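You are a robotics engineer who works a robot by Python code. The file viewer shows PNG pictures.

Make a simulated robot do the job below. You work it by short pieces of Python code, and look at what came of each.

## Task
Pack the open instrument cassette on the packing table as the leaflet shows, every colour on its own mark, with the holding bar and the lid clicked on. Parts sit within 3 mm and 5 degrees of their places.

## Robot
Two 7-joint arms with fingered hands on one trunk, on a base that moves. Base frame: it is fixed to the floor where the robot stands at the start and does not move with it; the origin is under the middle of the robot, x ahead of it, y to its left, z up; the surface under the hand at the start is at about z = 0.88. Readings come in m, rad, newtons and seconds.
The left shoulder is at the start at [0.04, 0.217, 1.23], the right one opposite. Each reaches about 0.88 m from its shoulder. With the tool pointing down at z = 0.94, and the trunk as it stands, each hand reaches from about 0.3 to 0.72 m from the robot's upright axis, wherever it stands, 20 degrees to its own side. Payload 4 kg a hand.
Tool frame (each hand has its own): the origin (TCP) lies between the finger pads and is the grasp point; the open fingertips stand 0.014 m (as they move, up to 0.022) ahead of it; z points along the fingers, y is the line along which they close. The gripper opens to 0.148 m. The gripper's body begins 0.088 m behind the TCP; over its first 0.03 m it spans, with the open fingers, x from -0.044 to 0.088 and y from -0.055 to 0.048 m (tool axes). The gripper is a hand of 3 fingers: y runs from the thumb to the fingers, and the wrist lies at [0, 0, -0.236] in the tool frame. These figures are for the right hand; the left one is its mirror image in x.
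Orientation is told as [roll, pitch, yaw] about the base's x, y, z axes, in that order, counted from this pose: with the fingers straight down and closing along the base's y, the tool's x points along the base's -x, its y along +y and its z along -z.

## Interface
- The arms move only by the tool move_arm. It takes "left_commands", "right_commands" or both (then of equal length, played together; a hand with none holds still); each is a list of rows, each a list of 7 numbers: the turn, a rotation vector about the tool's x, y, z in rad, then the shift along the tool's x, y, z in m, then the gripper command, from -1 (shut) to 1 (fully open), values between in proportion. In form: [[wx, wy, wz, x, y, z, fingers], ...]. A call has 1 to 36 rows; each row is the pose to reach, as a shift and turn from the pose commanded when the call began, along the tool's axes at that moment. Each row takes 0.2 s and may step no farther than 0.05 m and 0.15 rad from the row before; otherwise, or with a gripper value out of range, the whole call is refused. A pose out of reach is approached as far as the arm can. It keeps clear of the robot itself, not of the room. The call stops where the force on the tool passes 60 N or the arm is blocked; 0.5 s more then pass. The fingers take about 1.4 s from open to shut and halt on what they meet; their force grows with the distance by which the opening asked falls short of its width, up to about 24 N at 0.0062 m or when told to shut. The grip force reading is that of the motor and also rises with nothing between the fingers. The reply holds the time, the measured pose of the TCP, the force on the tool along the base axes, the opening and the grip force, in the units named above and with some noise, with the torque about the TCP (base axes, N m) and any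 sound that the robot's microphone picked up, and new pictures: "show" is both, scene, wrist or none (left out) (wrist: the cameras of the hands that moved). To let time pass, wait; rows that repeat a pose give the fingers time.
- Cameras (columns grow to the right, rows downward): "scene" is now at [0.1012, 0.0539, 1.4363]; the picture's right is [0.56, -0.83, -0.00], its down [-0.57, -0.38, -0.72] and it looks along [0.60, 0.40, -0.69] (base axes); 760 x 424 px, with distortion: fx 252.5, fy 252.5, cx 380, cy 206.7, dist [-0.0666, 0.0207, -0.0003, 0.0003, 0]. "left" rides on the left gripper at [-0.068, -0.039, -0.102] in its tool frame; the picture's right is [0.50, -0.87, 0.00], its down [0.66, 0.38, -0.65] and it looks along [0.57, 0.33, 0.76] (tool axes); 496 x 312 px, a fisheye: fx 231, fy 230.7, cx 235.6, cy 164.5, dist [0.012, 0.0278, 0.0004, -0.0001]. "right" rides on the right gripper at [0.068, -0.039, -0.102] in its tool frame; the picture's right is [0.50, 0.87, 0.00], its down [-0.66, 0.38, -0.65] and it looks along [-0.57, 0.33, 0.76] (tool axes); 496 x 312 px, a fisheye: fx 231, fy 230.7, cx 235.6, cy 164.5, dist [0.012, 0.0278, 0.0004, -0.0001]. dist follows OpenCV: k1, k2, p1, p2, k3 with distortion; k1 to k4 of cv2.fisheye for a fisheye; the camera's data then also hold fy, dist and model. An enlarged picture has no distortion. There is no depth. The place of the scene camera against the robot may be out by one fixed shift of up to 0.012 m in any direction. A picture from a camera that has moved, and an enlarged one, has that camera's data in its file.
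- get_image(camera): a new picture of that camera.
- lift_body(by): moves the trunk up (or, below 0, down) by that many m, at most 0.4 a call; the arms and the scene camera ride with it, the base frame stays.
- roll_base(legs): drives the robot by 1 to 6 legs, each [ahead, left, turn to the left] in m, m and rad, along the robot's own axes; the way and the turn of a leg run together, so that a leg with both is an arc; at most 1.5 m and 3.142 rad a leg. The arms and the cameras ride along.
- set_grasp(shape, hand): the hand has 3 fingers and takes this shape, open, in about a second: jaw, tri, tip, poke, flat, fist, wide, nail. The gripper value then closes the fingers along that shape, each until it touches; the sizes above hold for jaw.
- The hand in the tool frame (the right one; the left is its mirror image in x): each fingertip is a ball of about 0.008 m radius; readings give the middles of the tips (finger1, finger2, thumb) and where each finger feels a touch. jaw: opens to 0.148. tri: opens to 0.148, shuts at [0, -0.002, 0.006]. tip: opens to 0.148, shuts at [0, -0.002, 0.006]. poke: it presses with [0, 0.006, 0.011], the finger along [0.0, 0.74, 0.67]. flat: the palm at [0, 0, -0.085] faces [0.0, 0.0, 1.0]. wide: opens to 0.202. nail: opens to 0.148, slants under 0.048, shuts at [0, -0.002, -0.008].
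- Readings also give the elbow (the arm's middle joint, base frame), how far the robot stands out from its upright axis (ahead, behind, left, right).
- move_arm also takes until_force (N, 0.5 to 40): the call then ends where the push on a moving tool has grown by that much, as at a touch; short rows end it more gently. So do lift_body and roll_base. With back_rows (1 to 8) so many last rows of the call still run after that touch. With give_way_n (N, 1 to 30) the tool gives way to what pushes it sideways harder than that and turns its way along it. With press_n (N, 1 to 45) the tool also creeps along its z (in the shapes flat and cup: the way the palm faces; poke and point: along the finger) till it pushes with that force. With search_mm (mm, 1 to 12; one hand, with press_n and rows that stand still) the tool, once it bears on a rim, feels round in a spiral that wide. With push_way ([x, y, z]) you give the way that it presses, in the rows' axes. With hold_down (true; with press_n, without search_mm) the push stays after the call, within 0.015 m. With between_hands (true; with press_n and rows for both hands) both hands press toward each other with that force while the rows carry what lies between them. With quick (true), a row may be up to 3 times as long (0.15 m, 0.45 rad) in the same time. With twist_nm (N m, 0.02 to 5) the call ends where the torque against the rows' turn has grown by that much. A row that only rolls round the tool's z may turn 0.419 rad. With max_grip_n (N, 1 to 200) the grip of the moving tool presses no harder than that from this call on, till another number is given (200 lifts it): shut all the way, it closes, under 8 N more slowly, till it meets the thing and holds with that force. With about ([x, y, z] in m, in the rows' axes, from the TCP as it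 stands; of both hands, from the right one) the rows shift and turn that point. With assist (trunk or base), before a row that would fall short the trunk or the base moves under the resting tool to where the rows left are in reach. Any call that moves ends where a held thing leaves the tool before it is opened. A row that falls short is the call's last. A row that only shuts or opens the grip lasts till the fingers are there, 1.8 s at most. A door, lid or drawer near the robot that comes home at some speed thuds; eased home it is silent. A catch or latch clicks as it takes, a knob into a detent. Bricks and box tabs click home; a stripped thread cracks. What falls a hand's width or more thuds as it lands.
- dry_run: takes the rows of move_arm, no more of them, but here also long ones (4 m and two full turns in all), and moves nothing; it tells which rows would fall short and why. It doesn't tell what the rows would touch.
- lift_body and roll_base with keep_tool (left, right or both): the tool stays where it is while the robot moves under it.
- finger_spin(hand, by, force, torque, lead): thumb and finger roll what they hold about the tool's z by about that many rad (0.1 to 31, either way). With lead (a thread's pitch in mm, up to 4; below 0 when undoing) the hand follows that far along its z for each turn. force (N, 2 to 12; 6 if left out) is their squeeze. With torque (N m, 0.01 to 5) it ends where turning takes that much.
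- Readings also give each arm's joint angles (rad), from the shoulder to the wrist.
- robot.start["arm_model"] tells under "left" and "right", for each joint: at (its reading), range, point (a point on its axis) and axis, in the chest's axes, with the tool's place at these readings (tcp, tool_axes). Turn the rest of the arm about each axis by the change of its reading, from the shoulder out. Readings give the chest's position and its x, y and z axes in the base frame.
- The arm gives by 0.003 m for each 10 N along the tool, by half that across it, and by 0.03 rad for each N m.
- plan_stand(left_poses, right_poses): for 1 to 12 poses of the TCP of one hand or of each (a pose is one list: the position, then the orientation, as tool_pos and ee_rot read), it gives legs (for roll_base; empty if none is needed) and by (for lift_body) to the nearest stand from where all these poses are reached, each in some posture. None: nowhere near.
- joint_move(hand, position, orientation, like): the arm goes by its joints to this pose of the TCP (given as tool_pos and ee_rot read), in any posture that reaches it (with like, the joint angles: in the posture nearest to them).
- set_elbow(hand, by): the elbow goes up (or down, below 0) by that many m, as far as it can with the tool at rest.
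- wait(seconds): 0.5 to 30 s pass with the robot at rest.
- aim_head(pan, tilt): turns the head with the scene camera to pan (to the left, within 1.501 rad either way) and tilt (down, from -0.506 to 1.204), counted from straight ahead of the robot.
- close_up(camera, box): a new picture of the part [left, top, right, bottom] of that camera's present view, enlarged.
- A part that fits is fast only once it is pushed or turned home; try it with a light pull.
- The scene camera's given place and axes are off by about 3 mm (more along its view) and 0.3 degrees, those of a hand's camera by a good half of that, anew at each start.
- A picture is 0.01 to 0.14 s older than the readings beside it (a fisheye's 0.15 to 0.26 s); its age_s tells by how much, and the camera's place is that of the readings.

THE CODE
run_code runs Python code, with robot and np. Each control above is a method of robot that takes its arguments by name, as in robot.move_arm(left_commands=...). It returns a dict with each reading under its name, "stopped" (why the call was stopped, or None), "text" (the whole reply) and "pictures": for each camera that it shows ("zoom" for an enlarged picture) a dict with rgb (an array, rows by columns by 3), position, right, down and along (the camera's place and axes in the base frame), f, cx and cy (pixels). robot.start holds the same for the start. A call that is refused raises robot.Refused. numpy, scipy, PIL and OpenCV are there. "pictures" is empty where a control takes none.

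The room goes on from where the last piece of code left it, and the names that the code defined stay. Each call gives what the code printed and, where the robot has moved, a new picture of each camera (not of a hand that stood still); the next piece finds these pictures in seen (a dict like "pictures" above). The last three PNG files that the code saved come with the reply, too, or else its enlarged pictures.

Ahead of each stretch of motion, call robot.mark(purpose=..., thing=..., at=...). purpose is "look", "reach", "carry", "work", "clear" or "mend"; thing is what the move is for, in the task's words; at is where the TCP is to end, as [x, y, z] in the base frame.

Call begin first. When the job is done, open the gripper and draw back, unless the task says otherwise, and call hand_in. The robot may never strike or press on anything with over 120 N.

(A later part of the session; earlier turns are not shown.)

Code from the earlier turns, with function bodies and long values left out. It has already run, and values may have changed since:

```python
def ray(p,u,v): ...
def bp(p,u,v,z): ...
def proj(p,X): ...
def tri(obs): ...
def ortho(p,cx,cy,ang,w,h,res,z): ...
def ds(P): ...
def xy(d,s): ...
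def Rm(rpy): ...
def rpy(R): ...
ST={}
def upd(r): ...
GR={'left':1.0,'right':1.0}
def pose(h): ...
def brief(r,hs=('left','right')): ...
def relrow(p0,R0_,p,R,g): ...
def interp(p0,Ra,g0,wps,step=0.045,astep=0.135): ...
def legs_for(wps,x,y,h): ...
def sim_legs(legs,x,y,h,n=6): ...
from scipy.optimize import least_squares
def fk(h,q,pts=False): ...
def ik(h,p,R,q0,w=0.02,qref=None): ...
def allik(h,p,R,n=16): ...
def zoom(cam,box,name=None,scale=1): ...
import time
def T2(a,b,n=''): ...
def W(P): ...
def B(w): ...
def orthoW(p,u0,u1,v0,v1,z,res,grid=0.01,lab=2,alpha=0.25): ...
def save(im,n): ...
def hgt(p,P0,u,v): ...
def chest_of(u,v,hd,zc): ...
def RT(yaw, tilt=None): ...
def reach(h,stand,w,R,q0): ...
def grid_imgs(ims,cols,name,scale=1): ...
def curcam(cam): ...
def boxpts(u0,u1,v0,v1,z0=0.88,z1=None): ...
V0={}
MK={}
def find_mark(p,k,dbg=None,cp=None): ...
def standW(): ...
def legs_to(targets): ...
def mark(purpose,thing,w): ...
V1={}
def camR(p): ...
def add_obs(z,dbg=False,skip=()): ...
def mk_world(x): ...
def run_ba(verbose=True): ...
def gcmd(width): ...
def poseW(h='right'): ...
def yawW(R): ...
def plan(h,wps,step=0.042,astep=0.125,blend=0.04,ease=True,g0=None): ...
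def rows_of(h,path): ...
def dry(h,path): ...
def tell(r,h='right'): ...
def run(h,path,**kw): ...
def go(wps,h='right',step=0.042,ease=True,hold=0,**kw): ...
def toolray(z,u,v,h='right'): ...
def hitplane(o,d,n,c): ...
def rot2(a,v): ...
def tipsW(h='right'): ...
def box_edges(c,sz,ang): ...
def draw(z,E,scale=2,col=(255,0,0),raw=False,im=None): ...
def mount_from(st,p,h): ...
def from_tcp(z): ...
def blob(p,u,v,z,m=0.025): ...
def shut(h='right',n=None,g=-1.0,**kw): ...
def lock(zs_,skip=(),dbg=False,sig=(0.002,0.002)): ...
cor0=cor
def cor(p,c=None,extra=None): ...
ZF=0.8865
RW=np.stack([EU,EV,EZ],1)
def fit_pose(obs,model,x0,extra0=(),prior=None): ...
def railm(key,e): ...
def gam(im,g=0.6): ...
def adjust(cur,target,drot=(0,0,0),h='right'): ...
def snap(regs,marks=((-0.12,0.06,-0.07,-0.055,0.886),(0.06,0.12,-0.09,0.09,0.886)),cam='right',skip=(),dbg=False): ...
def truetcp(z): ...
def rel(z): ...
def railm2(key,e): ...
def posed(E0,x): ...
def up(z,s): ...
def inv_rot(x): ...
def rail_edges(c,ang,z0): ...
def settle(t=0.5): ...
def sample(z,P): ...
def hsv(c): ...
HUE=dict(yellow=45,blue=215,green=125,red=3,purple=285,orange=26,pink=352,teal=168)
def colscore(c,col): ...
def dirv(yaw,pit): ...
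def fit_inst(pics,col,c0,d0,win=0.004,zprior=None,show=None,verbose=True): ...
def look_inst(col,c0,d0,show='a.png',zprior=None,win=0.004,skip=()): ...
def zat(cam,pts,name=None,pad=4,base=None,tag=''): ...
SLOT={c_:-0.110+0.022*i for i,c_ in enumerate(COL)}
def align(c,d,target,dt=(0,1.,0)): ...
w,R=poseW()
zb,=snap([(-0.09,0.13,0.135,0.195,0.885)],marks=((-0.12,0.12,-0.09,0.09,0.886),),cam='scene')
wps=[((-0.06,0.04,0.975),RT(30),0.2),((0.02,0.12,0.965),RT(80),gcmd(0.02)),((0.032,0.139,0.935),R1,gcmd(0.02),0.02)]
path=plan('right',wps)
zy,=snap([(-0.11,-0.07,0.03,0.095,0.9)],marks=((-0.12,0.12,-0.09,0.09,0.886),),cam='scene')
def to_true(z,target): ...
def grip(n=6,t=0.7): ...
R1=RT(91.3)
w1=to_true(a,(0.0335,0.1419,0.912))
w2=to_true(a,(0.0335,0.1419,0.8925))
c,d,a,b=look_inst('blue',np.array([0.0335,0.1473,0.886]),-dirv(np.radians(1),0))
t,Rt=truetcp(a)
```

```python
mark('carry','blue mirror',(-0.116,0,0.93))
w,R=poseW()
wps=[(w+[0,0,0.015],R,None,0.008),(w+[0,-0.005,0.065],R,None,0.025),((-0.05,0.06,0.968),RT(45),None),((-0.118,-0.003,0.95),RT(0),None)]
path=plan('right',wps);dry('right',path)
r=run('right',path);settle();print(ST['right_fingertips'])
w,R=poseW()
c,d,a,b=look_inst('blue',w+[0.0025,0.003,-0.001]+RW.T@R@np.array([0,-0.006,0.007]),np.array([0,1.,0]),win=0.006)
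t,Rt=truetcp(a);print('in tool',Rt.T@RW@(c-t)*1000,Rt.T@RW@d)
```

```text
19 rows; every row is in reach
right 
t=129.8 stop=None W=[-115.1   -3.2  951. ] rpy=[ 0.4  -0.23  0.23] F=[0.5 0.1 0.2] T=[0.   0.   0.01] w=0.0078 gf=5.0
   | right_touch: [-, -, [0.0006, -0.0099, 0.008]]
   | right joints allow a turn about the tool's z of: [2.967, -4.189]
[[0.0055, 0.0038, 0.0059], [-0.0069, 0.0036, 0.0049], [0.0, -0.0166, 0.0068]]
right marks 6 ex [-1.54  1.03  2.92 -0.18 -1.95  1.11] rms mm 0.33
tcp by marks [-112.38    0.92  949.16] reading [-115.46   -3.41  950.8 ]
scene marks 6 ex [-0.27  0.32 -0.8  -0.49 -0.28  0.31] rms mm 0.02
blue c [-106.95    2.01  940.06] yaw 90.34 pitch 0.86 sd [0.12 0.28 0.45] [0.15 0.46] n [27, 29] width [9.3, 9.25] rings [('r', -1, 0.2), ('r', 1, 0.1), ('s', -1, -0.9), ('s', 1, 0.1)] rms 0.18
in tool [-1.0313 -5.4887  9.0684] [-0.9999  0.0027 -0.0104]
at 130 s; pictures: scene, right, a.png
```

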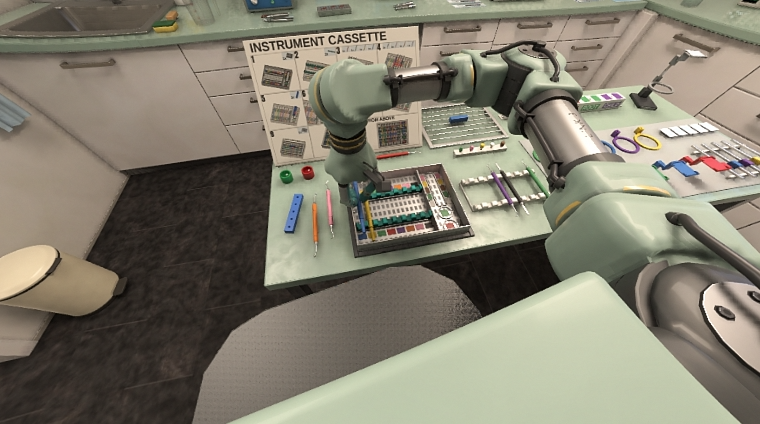

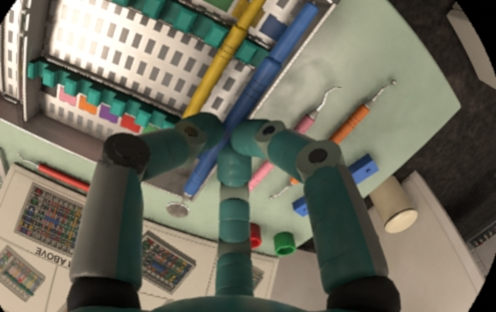

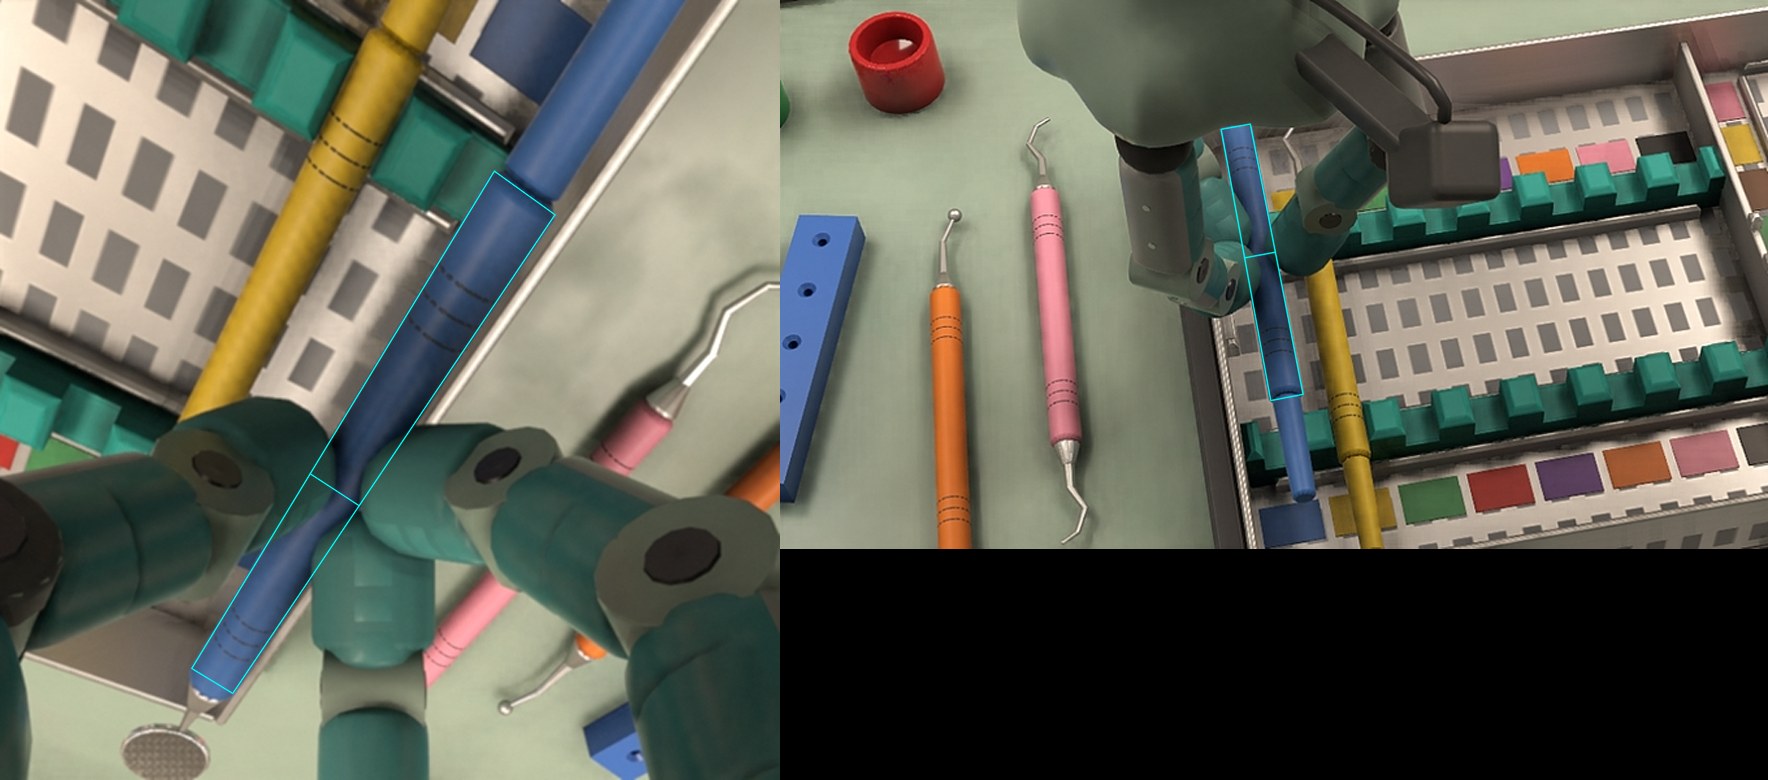

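```python
HUE['brown']=20
for c_,v in zip(['pink','yellow','brown','green'],[0.080,0.059,0.038,0.017]): MK['r'+c_]=(0.1124,v,0.012,0.018)
def mcol(k): return {'cg':'green','cr':'red'}.get(k,k[1:])
EDG=[]
for k,(u,v,w_,h_) in MK.items():
    if mcol(k)=='black': continue
    for sg in(-1,1):
        for t in np.arange(-h_/2+0.0015,h_/2-0.001,0.0015): EDG.append((k,np.array([u+sg*w_/2,v+t,ZF]),np.array([sg,0,0.])))
        for t in np.arange(-w_/2+0.0015,w_/2-0.001,0.0015): EDG.append((k,np.array([u+t,v+sg*h_/2,ZF]),np.array([0,sg,0.])))
EP=np.array([e[1] for e in EDG]);EN=np.array([e[2] for e in EDG]);EH=np.array([HUE[mcol(e[0])] for e in EDG])
def lock(zs_,skip=(),dbg=False,sig=(0.002,0.002),x0=None):
    cam=zs_[0]['cam'];x=np.zeros(6) if x0 is None else x0.copy();ob=[]
    for win in (0.006,0.003,0.001):
        ts=np.arange(-win-0.001,win+0.001,0.00005);ob=[]
        for z in zs_:
            z['ex']=x;H,Wd=z['rgb'].shape[:2];uv=proj(cor(z),B(EP));ins=np.nonzero((uv[:,0]>0)&(uv[:,0]<Wd)&(uv[:,1]>0)&(uv[:,1]<H))[0]
            if len(ins)==0: continue
            P=EP[ins,None]+ts[None,:,None]*EN[ins,None];C=sample(z,P.reshape(-1,3));bad=np.isnan(C[:,0]).reshape(len(ins),-1)
            h=hsv(C).reshape(len(ins),-1,3);C=np.nan_to_num(C).reshape(len(ins),-1,3)
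            dh=np.abs((h[...,0]-EH[ins,None]+180)%360-180);smin=np.where(EH[ins]==352,0.25,0.34)[:,None]
            inn=(dh<np.where(EH[ins]>200,24,16)[:,None])&(h[...,1]>smin)&~bad;out=(h[...,1]<0.26)&(h[...,2]>0.15)&~bad&~inn
            ci=np.cumsum(inn,1);co=np.cumsum(out,1);n=len(ts);j=np.arange(24,n-24)
            sc=(ci[:,j-8]-ci[:,j-24])+(co[:,j+22]-co[:,j+8])
            for a_,i in enumerate(ins):
                if EDG[i][0] in skip: continue
                good=j[sc[a_]>=29]
                if len(good)==0: continue
                g0=good[np.argmin(np.abs(ts[good]))];good=good[np.abs(good-g0)<16];j0=int(good.mean())
                c1=C[a_,j0-20:j0-10].mean(0);c2=C[a_,j0+10:j0+20].mean(0);dv=c1-c2;dv=dv-dv.mean()*0.7;s=(C[a_,j0-12:j0+12]-c2)@dv/((c1-c2)@dv)
                t=ts[j0-12]+(np.clip(s,0,1).sum()-0.5)*0.00005
                ob.append((z,i,ray(cor(z),*proj(cor(z),B(EP[i]+t*EN[i]))[0])[1]@camR(cor(z))))
        if len(ob)<15: print('too few edges',len(ob));break
        ii=np.array([o[1] for o in ob]);D=np.array([o[2] for o in ob]);z0=zs_[0]
        def f(x,raw=False):
            q=cor0(z0,extra=x);o=W(q['position']);d=D@camR(q).T@RW;P=o+d*((ZF-o[2])/d[:,2])[:,None];e=((P-EP[ii])*EN[ii]).sum(1)
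            return e if raw else np.r_[e/0.0002,x[:3]/sig[0],x[3:]/sig[1]]
        if win>0.004:
            best=min(((np.minimum(np.abs(f(x,True)+EN[ii]@np.array([du,dv_,0])),0.001).sum(),du,dv_) for du in np.arange(-0.006,0.0061,0.0005) for dv_ in np.arange(-0.006,0.0061,0.0005)))
            x=x.copy();x[:3]+=camR(z0).T@RW@np.array([best[1],best[2],0])
        s=least_squares(f,x,x_scale=0.001,loss='cauchy',f_scale=1.0 if win<0.002 else 2.0);x=s.x
    for z in zs_: z['ex']=x
    if len(ob)>=15:
        e=f(x,True);ok=np.abs(e)<0.0004
        print(cam,'edges',ok.sum(),'/',len(e),'(u:%d)'%(np.abs(EN[ii][ok,0])>0).sum(),'marks',len(set(EDG[i][0] for i in ii[ok])),'ex',np.round(x*1000,2),'rms %.2f'%(np.sqrt(np.mean(e[ok]**2))*1000))
    return x
t0=time.time()
c,d,a,b=look_inst('blue',c,d)
t,Rt=truetcp(a);print('in tool',Rt.T@RW@(c-t)*1000,Rt.T@RW@d,time.time()-t0)
```

```text
right edges 445 / 488 (u:234) marks 17 ex [-2.1   1.76  2.44  1.52  1.66  3.54] rms 0.16
tcp by marks [-112.34    1.02  949.86] reading [-115.46   -3.41  950.8 ]
scene edges 405 / 538 (u:212) marks 18 ex [-1.36 -0.49 -0.28 -1.98  1.54 -0.99] rms 0.16
blue c [-107.      2.13  940.44] yaw 90.30 pitch 0.90 sd [0.11 0.27 0.42] [0.14 0.43] n [31, 30] width [9.3, 9.2] rings [('r', -1, -0.0), ('r', 1, -0.2), ('s', -1, -0.2), ('s', 1, 1.3)] rms 0.25
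in tool [-1.0846 -5.4392  9.3778] [-0.9999  0.0016 -0.0147] 25.809304237365723
at 130 s; pictures: a.png
```

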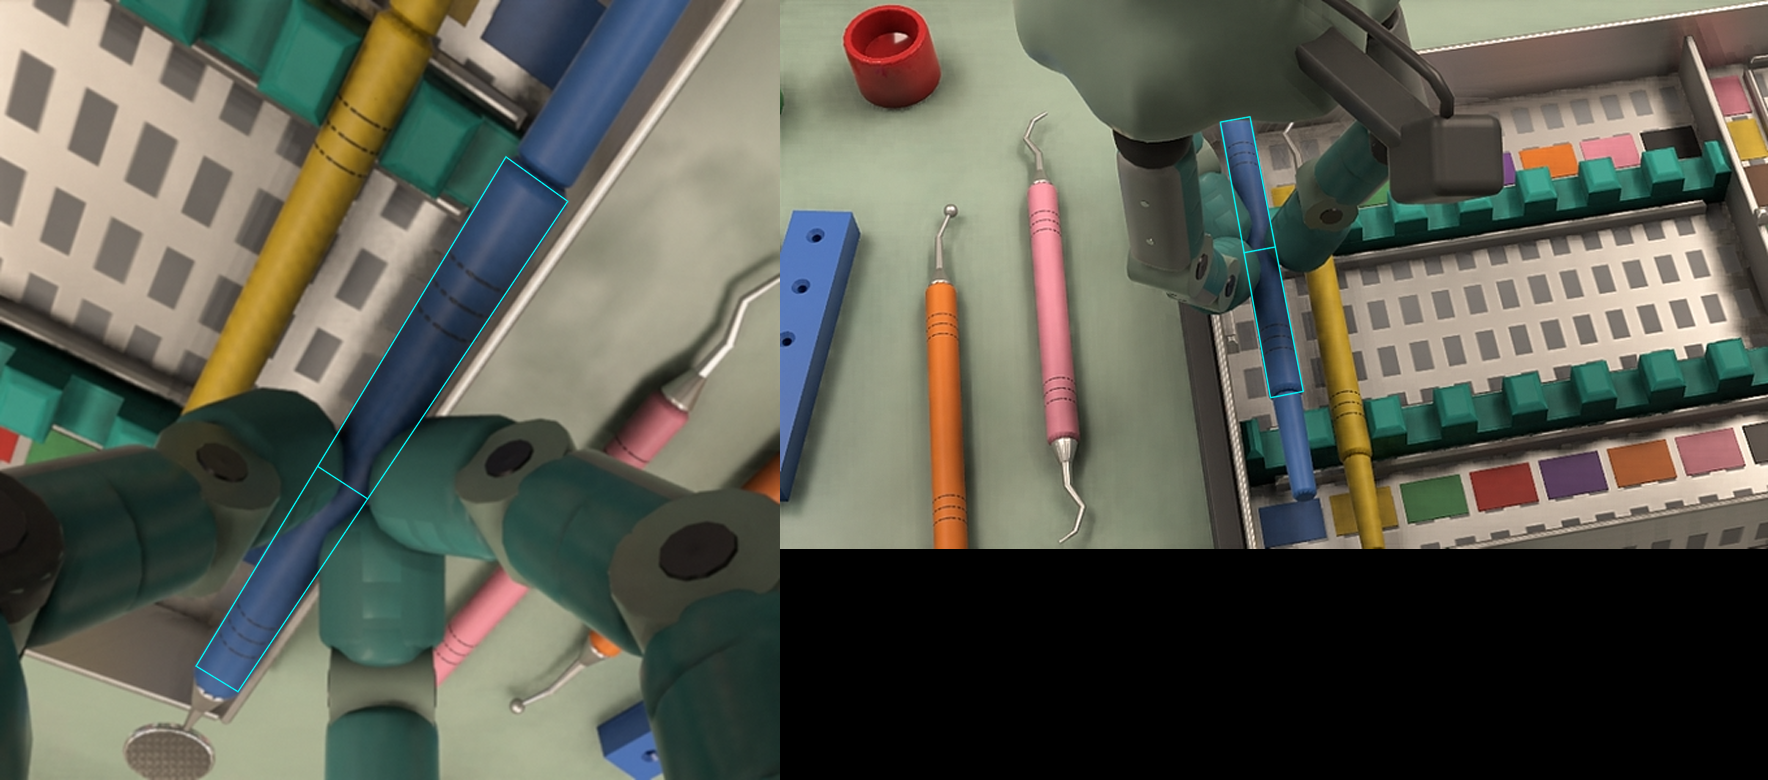

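```python
w1,Rn=align(c,d,(SLOT['blue'],0,0.928));w2,_=align(c,d,(SLOT['blue'],0,0.9195))
r=go([(w1,Rn,None,0.005),(w2,Rn,None,0.003)],until_force=1.5);settle()
c,d,a,b=look_inst('blue',np.array([SLOT['blue'],0,0.921]),np.array([0,1.,0]))
```

```text
t=132.1 stop=None W=[-119.4   -5.7  929.5] rpy=[ 0.46  0.97 -0.29] F=[ 0.6  0.9 -0.8] T=[ 0.02 -0.03 -0.01] w=0.0078 gf=5.6
   | right_touch: [-, -, [0.0003, -0.0101, 0.0093]]
   | right joints allow a turn about the tool's z of: [2.967, -4.189]
right edges 432 / 472 (u:231) marks 14 ex [-1.55  0.07  1.59 -0.51  3.05  4.39] rms 0.13
tcp by marks [-115.9    -2.1   929.54] reading [-119.39   -5.66  929.5 ]
scene edges 448 / 577 (u:233) marks 21 ex [-0.14 -0.07 -0.84 -1.23 -0.67  0.07] rms 0.17
blue c [-110.35   -1.6   920.77] yaw 89.97 pitch -0.65 sd [0.13 0.29 0.45] [0.15 0.43] n [30, 25] width [9.27, 9.2] rings [('r', -1, -0.4), ('r', 1, 0.0), ('s', -1, 0.1), ('s', 1, 0.9)] rms 0.31
at 133 s; pictures: scene, right, a.png
```

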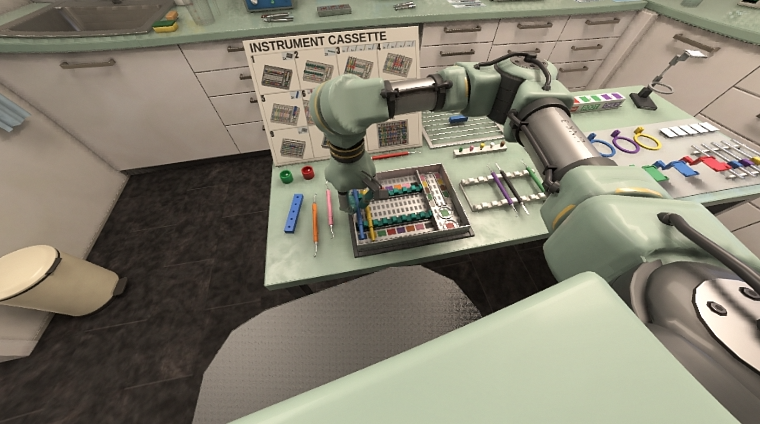

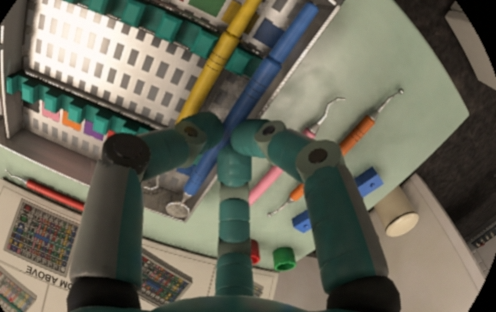

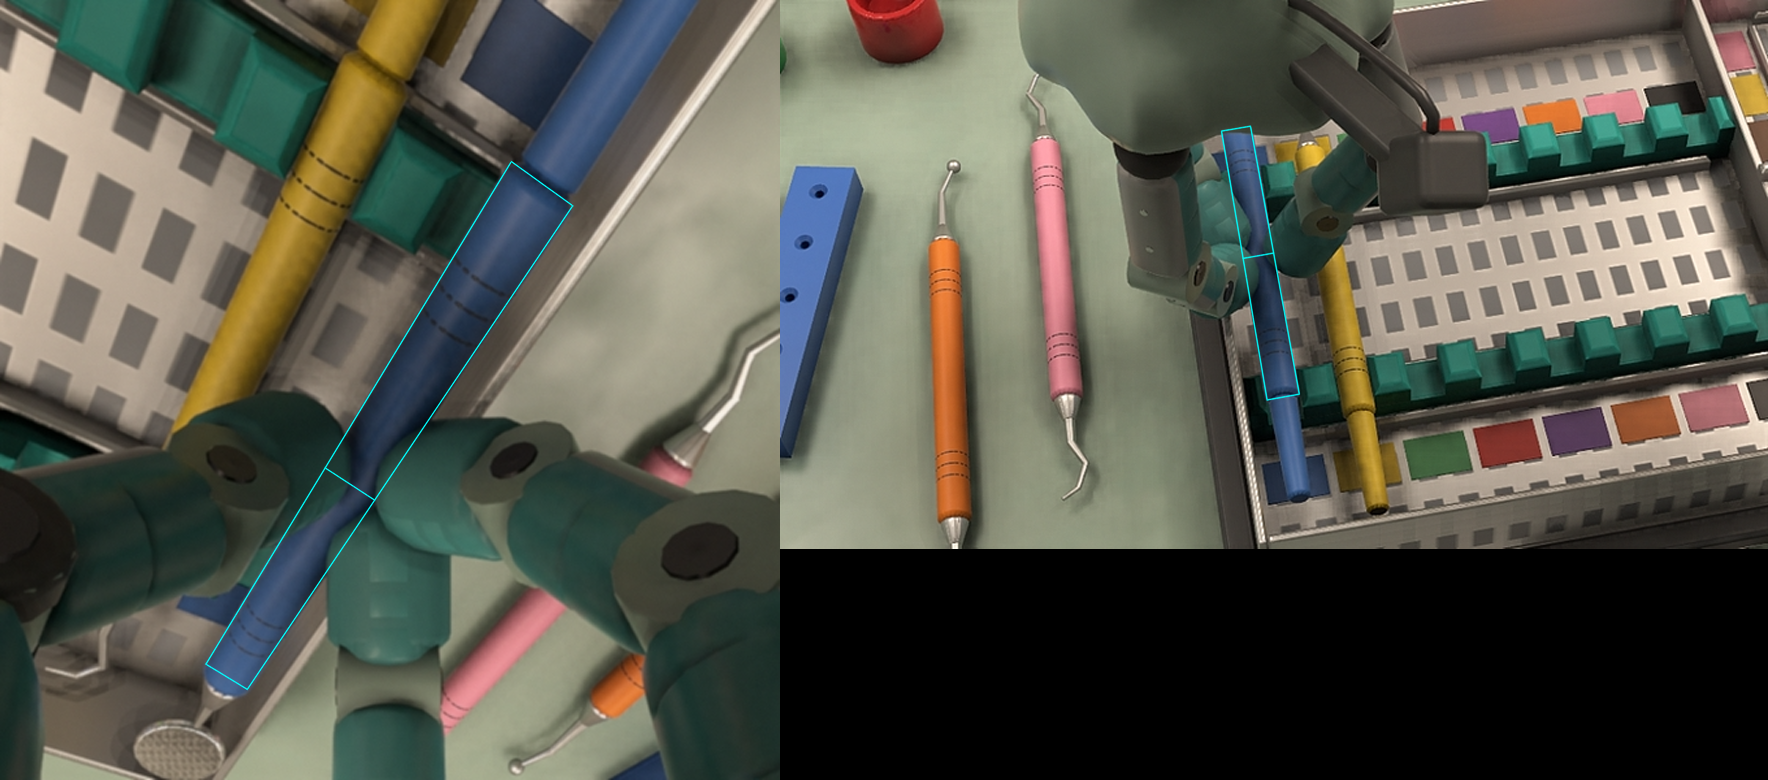

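```python
w,R=poseW()
r=go([(w+[0.0005,0.0015,-0.0008],R,None,0.001)],until_force=1.5,ease=False);settle()
c,d,a,b=look_inst('blue',np.array([SLOT['blue'],0,0.920]),np.array([0,1.,0]))
```

```text
t=133.4 stop=None W=[-117.9   -4.2  928.6] rpy=[ 0.46  0.97 -0.4 ] F=[ 1.2 -0.3  0. ] T=[ 0.02 -0.01 -0.02] w=0.0078 gf=5.2
   | right_touch: [-, -, [-0.0004, -0.0101, 0.0078]]
   | right joints allow a turn about the tool's z of: [2.967, -4.189]
right edges 432 / 469 (u:233) marks 14 ex [-2.65  0.71  0.5  -0.13  3.52  3.75] rms 0.13
tcp by marks [-115.22   -0.79  928.45] reading [-117.95   -4.19  928.5 ]
scene edges 441 / 568 (u:232) marks 21 ex [-0.18 -0.08 -0.84 -1.21 -0.64 -0.11] rms 0.16
blue c [-109.65   -0.32  919.69] yaw 89.91 pitch -0.57 sd [0.13 0.32 0.47] [0.16 0.46] n [30, 24] width [9.27, 9.1] rings [('r', -1, -0.6), ('r', 1, 0.0), ('s', -1, 0.6), ('s', 1, 1.1)] rms 0.30
at 134 s; pictures: scene, a.png
```

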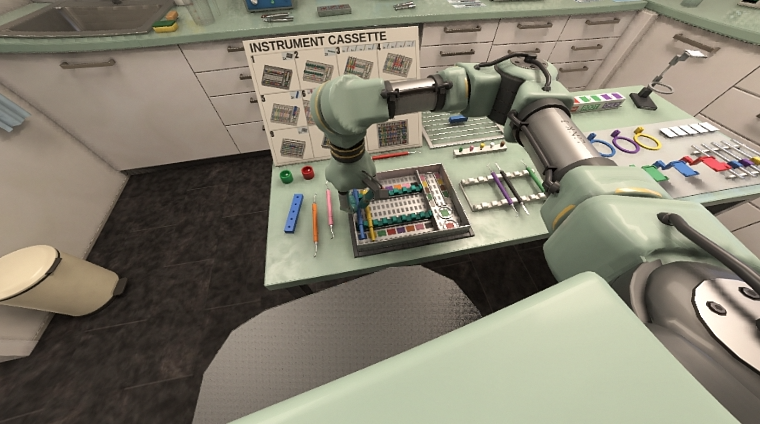

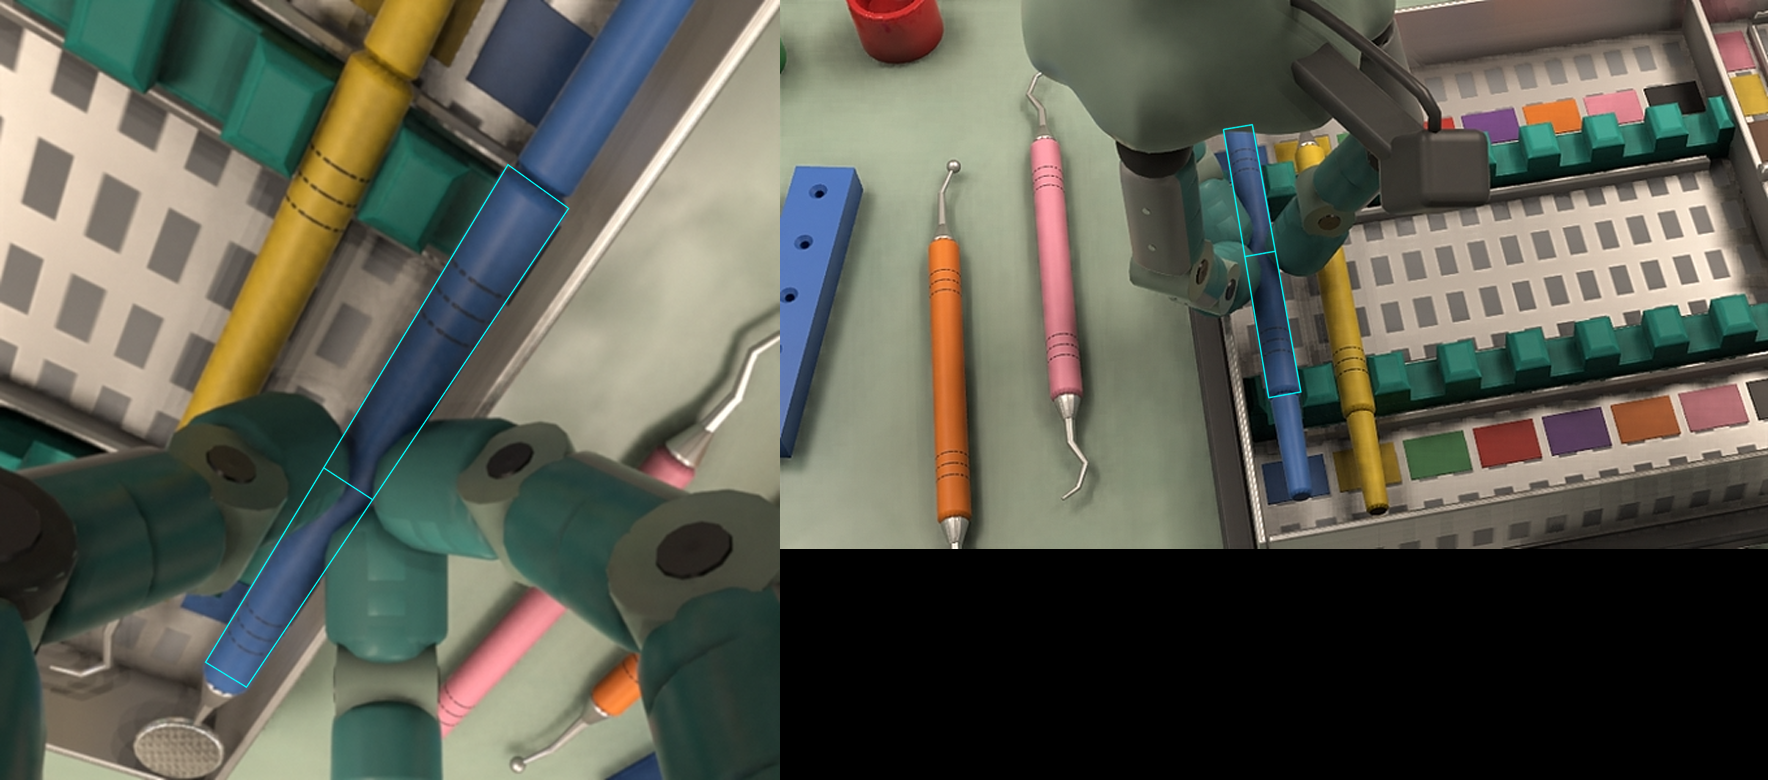

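```python
mark('clear','blue mirror',(-0.11,0,0.96))
w,R=poseW()
r=go([(w,R,gcmd(0.022))],ease=False,hold=1);print(ST['right_fingertips'])
r=go([(w+[0.002,0,0.03],R,None,0.015)]);settle()
c,d,a,b=look_inst('blue',np.array([SLOT['blue'],0,0.900]),np.array([0,1.,0]))
zy,=snap([(-0.125,-0.07,0.03,0.095,0.9)],marks=((-0.12,0.12,-0.09,0.09,0.886),),cam='scene');save(up(zy,1.5),'c.png')
```

```text
t=135.4 stop=None W=[-118.1   -4.3  929.1] rpy=[ 0.46  0.86 -0.29] F=[ 0.2 -1.   2.5] T=[0.01 0.02 0.02] w=0.0223 gf=0.2
   | right_mean force: [-0.07, 0.14, 0.92]
   | right_touch: [-, [-0.0155, 0.0071, 0.0147], -]
   | right joints allow a turn about the tool's z of: [2.967, -4.189]
[[0.0165, 0.0101, 0.0059], [-0.016, 0.0097, 0.0064], [0.0003, -0.019, 0.0058]]
t=136.6 stop=None W=[-117.1   -5.3  957. ] rpy=[ 0.46  0.86 -0.29] F=[-0.8 -0.2  0.1] T=[-0.04  0.02  0.  ] w=0.0230 gf=0.1
   | right joints allow a turn about the tool's z of: [2.967, -4.189]
right edges 475 / 519 (u:250) marks 19 ex [-3.85  0.52  0.72  0.6   1.95  2.54] rms 0.16
tcp by marks [-113.09   -0.36  957.2 ] reading [-117.12   -5.35  956.9 ]
scene edges 417 / 539 (u:224) marks 21 ex [-0.21  0.07 -0.71 -0.92 -0.48 -0.14] rms 0.16
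blue c [-109.48   -0.61  901.61] yaw 89.82 pitch -1.80 sd [0.12 0.31 0.56] [0.22 0.85] n [33, 36] width [9.4, 9.4] rings [('r', -1, -0.7), ('s', -1, 1.4), ('s', 1, 0.7)] rms 0.19
scene edges 422 / 541 (u:226) marks 21 ex [-0.35  0.   -0.67 -1.05 -0.26 -0.22] rms 0.17
at 137 s; pictures: scene, right, a.png, c.png
```

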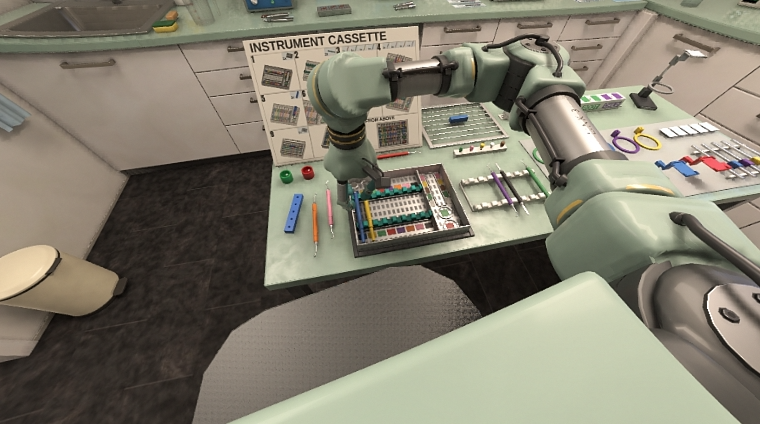

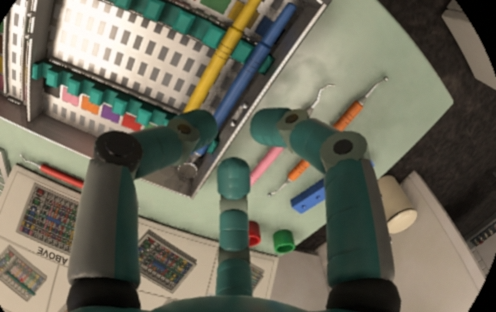

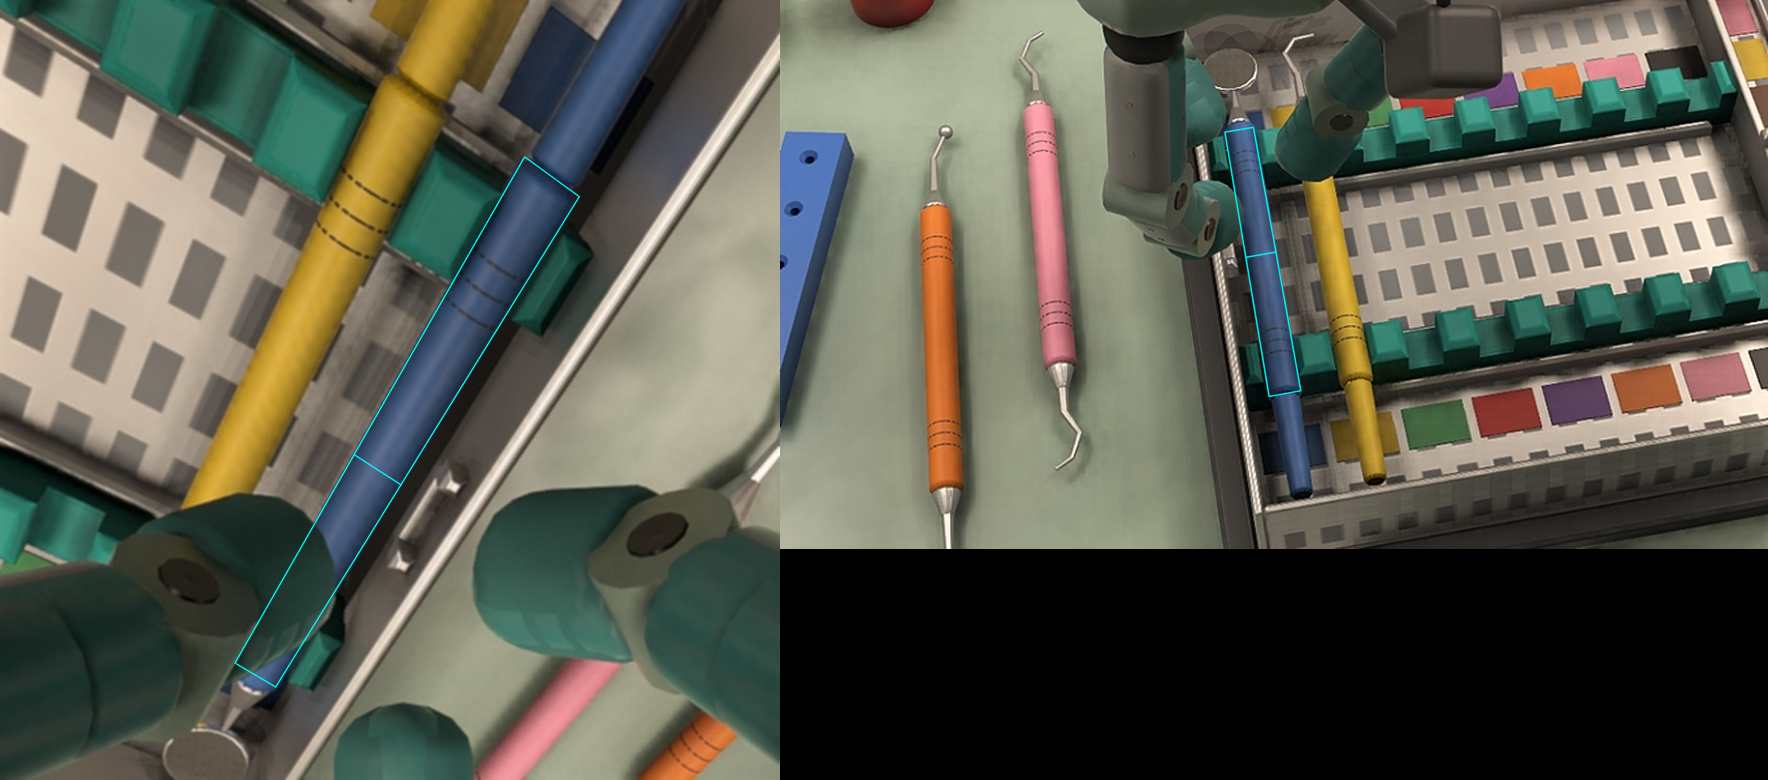

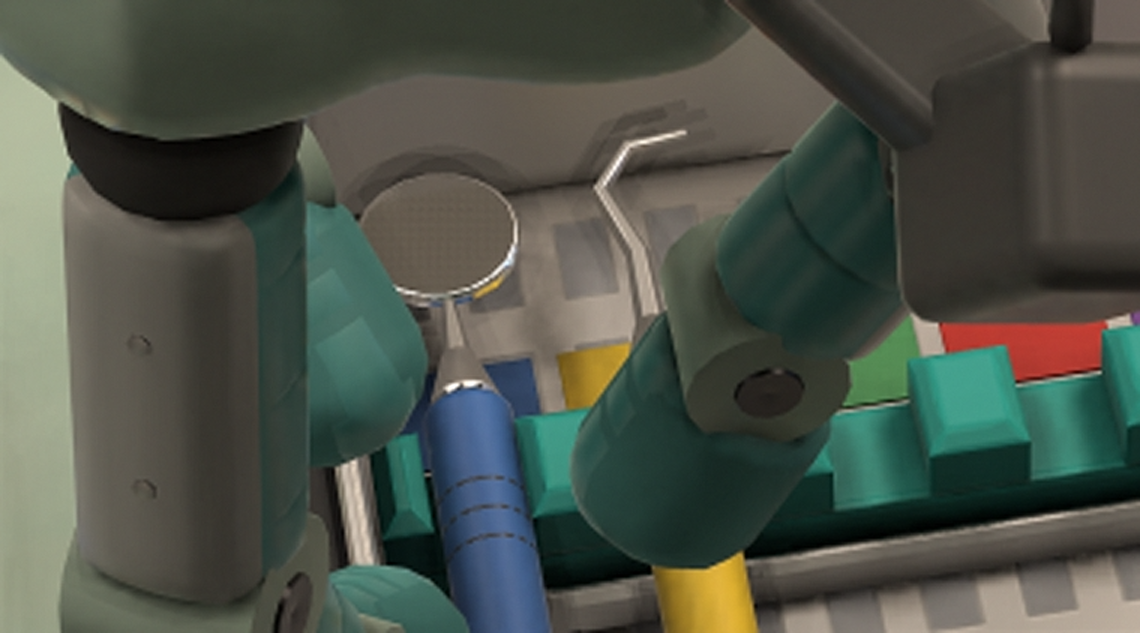

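```python
for k in V0:
    V0[k]['ex']=None
lock([V0['cas','scene']],sig=(0.004,0.003));lock([V0['cas','right']]);lock([V1['cas','scene']],sig=(0.004,0.003))
for (k,cam) in V0: V0[k,cam]['ex']=V0['cas',cam]['ex']
for (k,cam) in V1:
    if cam=='scene': V1[k,cam]['ex']=V1['cas',cam]['ex']
INS={}
for col,c0,d0,zp in [('green',(0.358,0.0,0.896),(0,1,0),None),('purple',(0.254,0,0.896),(0,1,0),None),('black',(0.28,0,0.896),(0,1,0),None),('pink',(-0.178,0.033,0.886),(0,1,0),None),('orange',(-0.213,-0.003,0.886),(0,1,0),None),('red',(0.006,0.178,0.886),(1,0,0),None)]:
    k={'pink':'left','orange':'left','red':'rb'}.get(col,'rack')
    INS[col]=fit_inst([V0[k,'scene'],V1[k,'scene']],col,np.array(c0),np.array(d0,float),win=0.007,show='a.png' if col=='black' else None)
```

```text
scene edges 810 / 863 (u:432) marks 24 ex [ 0.5   0.08  0.28  0.23 -2.11  1.17] rms 0.17
right edges 459 / 580 (u:256) marks 17 ex [-10.74   0.54  -0.15  -0.    12.03  10.64] rms 0.19
scene edges 435 / 568 (u:211) marks 21 ex [ 0.34 -0.46  0.31 -0.48  1.15 -0.43] rms 0.20
green c [356.95   0.75 898.34] yaw 89.87 pitch -1.08 sd [0.15 0.55 0.77] [0.24 0.69] n [7, 44] width [9.15, 9.45] rings [('s', -1, -0.0), ('s', 1, 0.9), ('s', -1, -0.3), ('s', 1, -0.5)] rms 0.15
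purple c [252.51   0.17 899.33] yaw 89.88 pitch -0.74 sd [0.09 0.36 0.31] [0.18 0.48] n [49, 50] width [9.25, 9.25] rings [('s', -1, -0.4), ('s', 1, 1.3), ('s', -1, -0.7), ('s', 1, 0.2)] rms 0.14
black c [273.83   0.03 899.52] yaw 90.18 pitch -0.71 sd [ 0.52 10.    4.65] [1.   5.31] n [1, 14] width [9.1, 9.05] rings [] rms 0.18
pink c [-176.91   32.42  886.32] yaw 89.97 pitch -0.61 sd [0.19 0.35 0.3 ] [0.3  0.46] n [50, 50] width [9.85, 9.55] rings [('s', -1, -0.5), ('s', 1, 0.4), ('s', -1, -0.5), ('s', 1, 0.8)] rms 0.11
orange c [-213.25   -3.95  886.08] yaw 89.83 pitch -0.63 sd [0.21 0.35 0.31] [0.35 0.49] n [50, 50] width [10.1, 9.85] rings [('s', -1, -0.7), ('s', 1, 0.5), ('s', -1, -0.5), ('s', 1, 0.9)] rms 0.11
red c [  6.04 177.05 888.6 ] yaw -0.71 pitch 1.71 sd [0.42 0.91 0.94] [0.99 1.02] n [50, 50] width [9.45, 9.4] rings [('s', -1, 0.1), ('s', 1, 3.5), ('s', -1, -0.9), ('s', 1, -0.6)] rms 0.31
at 137 s; pictures: a.png
```

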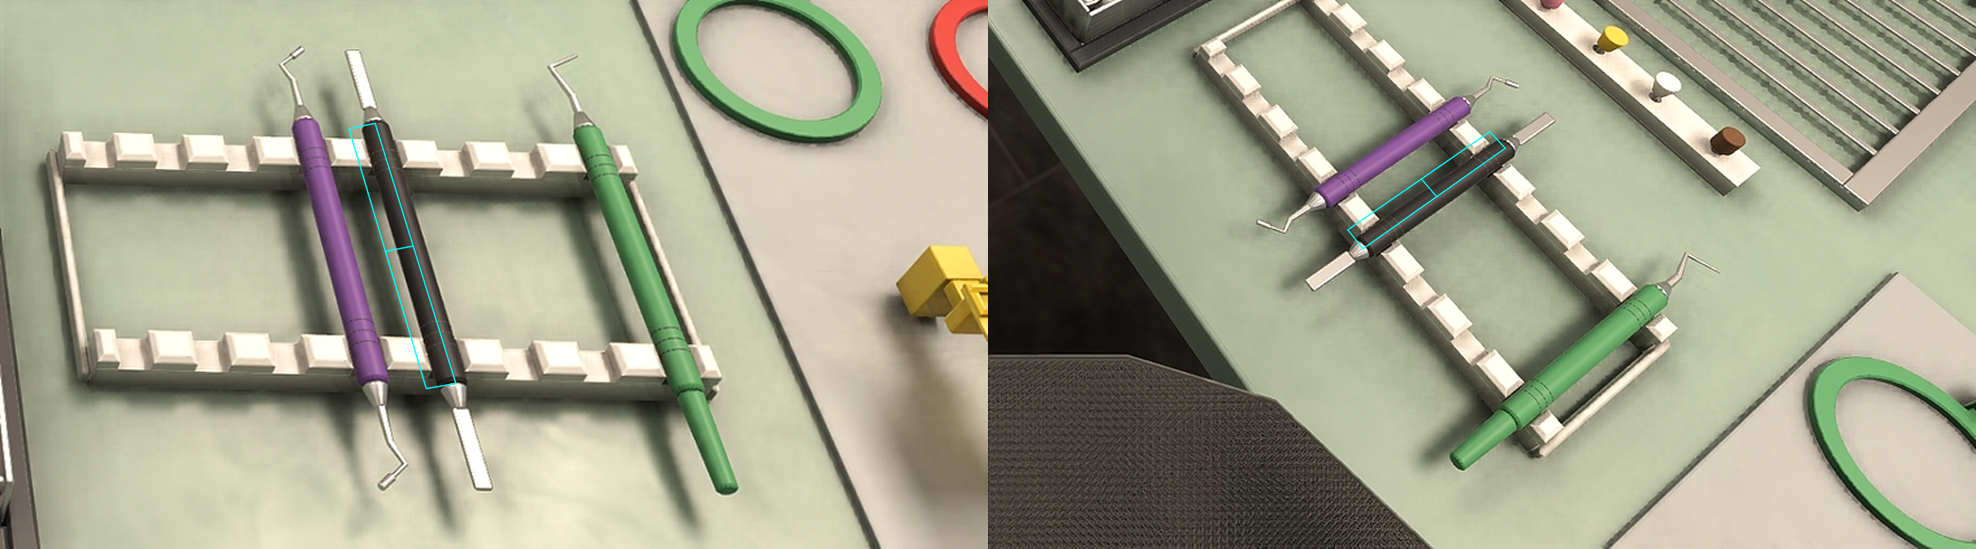

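```python
import inspect
_lock=lock
def lock(zs_,skip=(),dbg=False,sig=(0.002,0.002),x0=None): return _lock(zs_,skip,dbg,(sig[0]/3,sig[1]/3.5),x0)
def look_rel(col,c0,d0,zprior=None,win=0.007,show='a.png'):
    """hand camera alone, in the frame of the TCP reading"""
    lo=np.minimum(c0-0.06*d0,c0+0.06*d0)-0.008;hi=np.maximum(c0-0.06*d0,c0+0.06*d0)+0.008
    a=rel(zat('right',boxpts(lo[0],hi[0],lo[1],hi[1],lo[2],hi[2]),pad=2))
    c,d=fit_inst([a],col,np.array(c0),np.array(d0,float),show=show,zprior=zprior,win=win);return c,d,a
mark('reach','green instrument',(0.352,0,0.9075))
w,R=poseW()
wps=[((-0.08,-0.003,0.968),RT(0),gcmd(0.026)),((0.30,-0.003,0.968),RT(0),None),((0.349,-0.003,0.94),RT(0),None,0.025)]
path=plan('right',wps);dry('right',path)
r=run('right',path);settle()
c,d,a=look_rel('green',np.array([0.354,-0.003,0.899]),np.array([0,1.,0]))
zy,=snap([(-0.125,-0.07,0.03,0.095,0.9)],marks=((-0.12,0.12,-0.09,0.09,0.886),),cam='scene')
def circ(c,r_,Rm_=np.eye(3),n=24): 
    P=[np.array(c)+Rm_@np.array([r_*np.cos(t),r_*np.sin(t),0]) for t in np.linspace(0,2*np.pi,n+1)];return list(zip(P[:-1],P[1:]))
save(up(zy,1.5),'c.png')
```

```text
15 rows; every row is in reach
right 
t=141.2 stop=None W=[349.3  -0.3 942.4] rpy=[-0.17  0.23 -0.29] F=[-0.2  0.9  0.4] T=[ 0.01  0.03 -0.02] w=0.0261 gf=0.1
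   | right joints allow a turn about the tool's z of: [3.491, -2.269]
green c [353.57  -2.7  899.29] yaw 89.86 pitch -0.04 sd [2.11 2.13 9.57] [1.24 5.58] n [21] width [9.4] rings [('r', -1, -0.0)] rms 0.10
scene edges 507 / 627 (u:257) marks 22 ex [-0.18 -0.28 -0.85 -1.52 -0.54 -0.03] rms 0.16
at 142 s; pictures: scene, right, a.png, c.png
```

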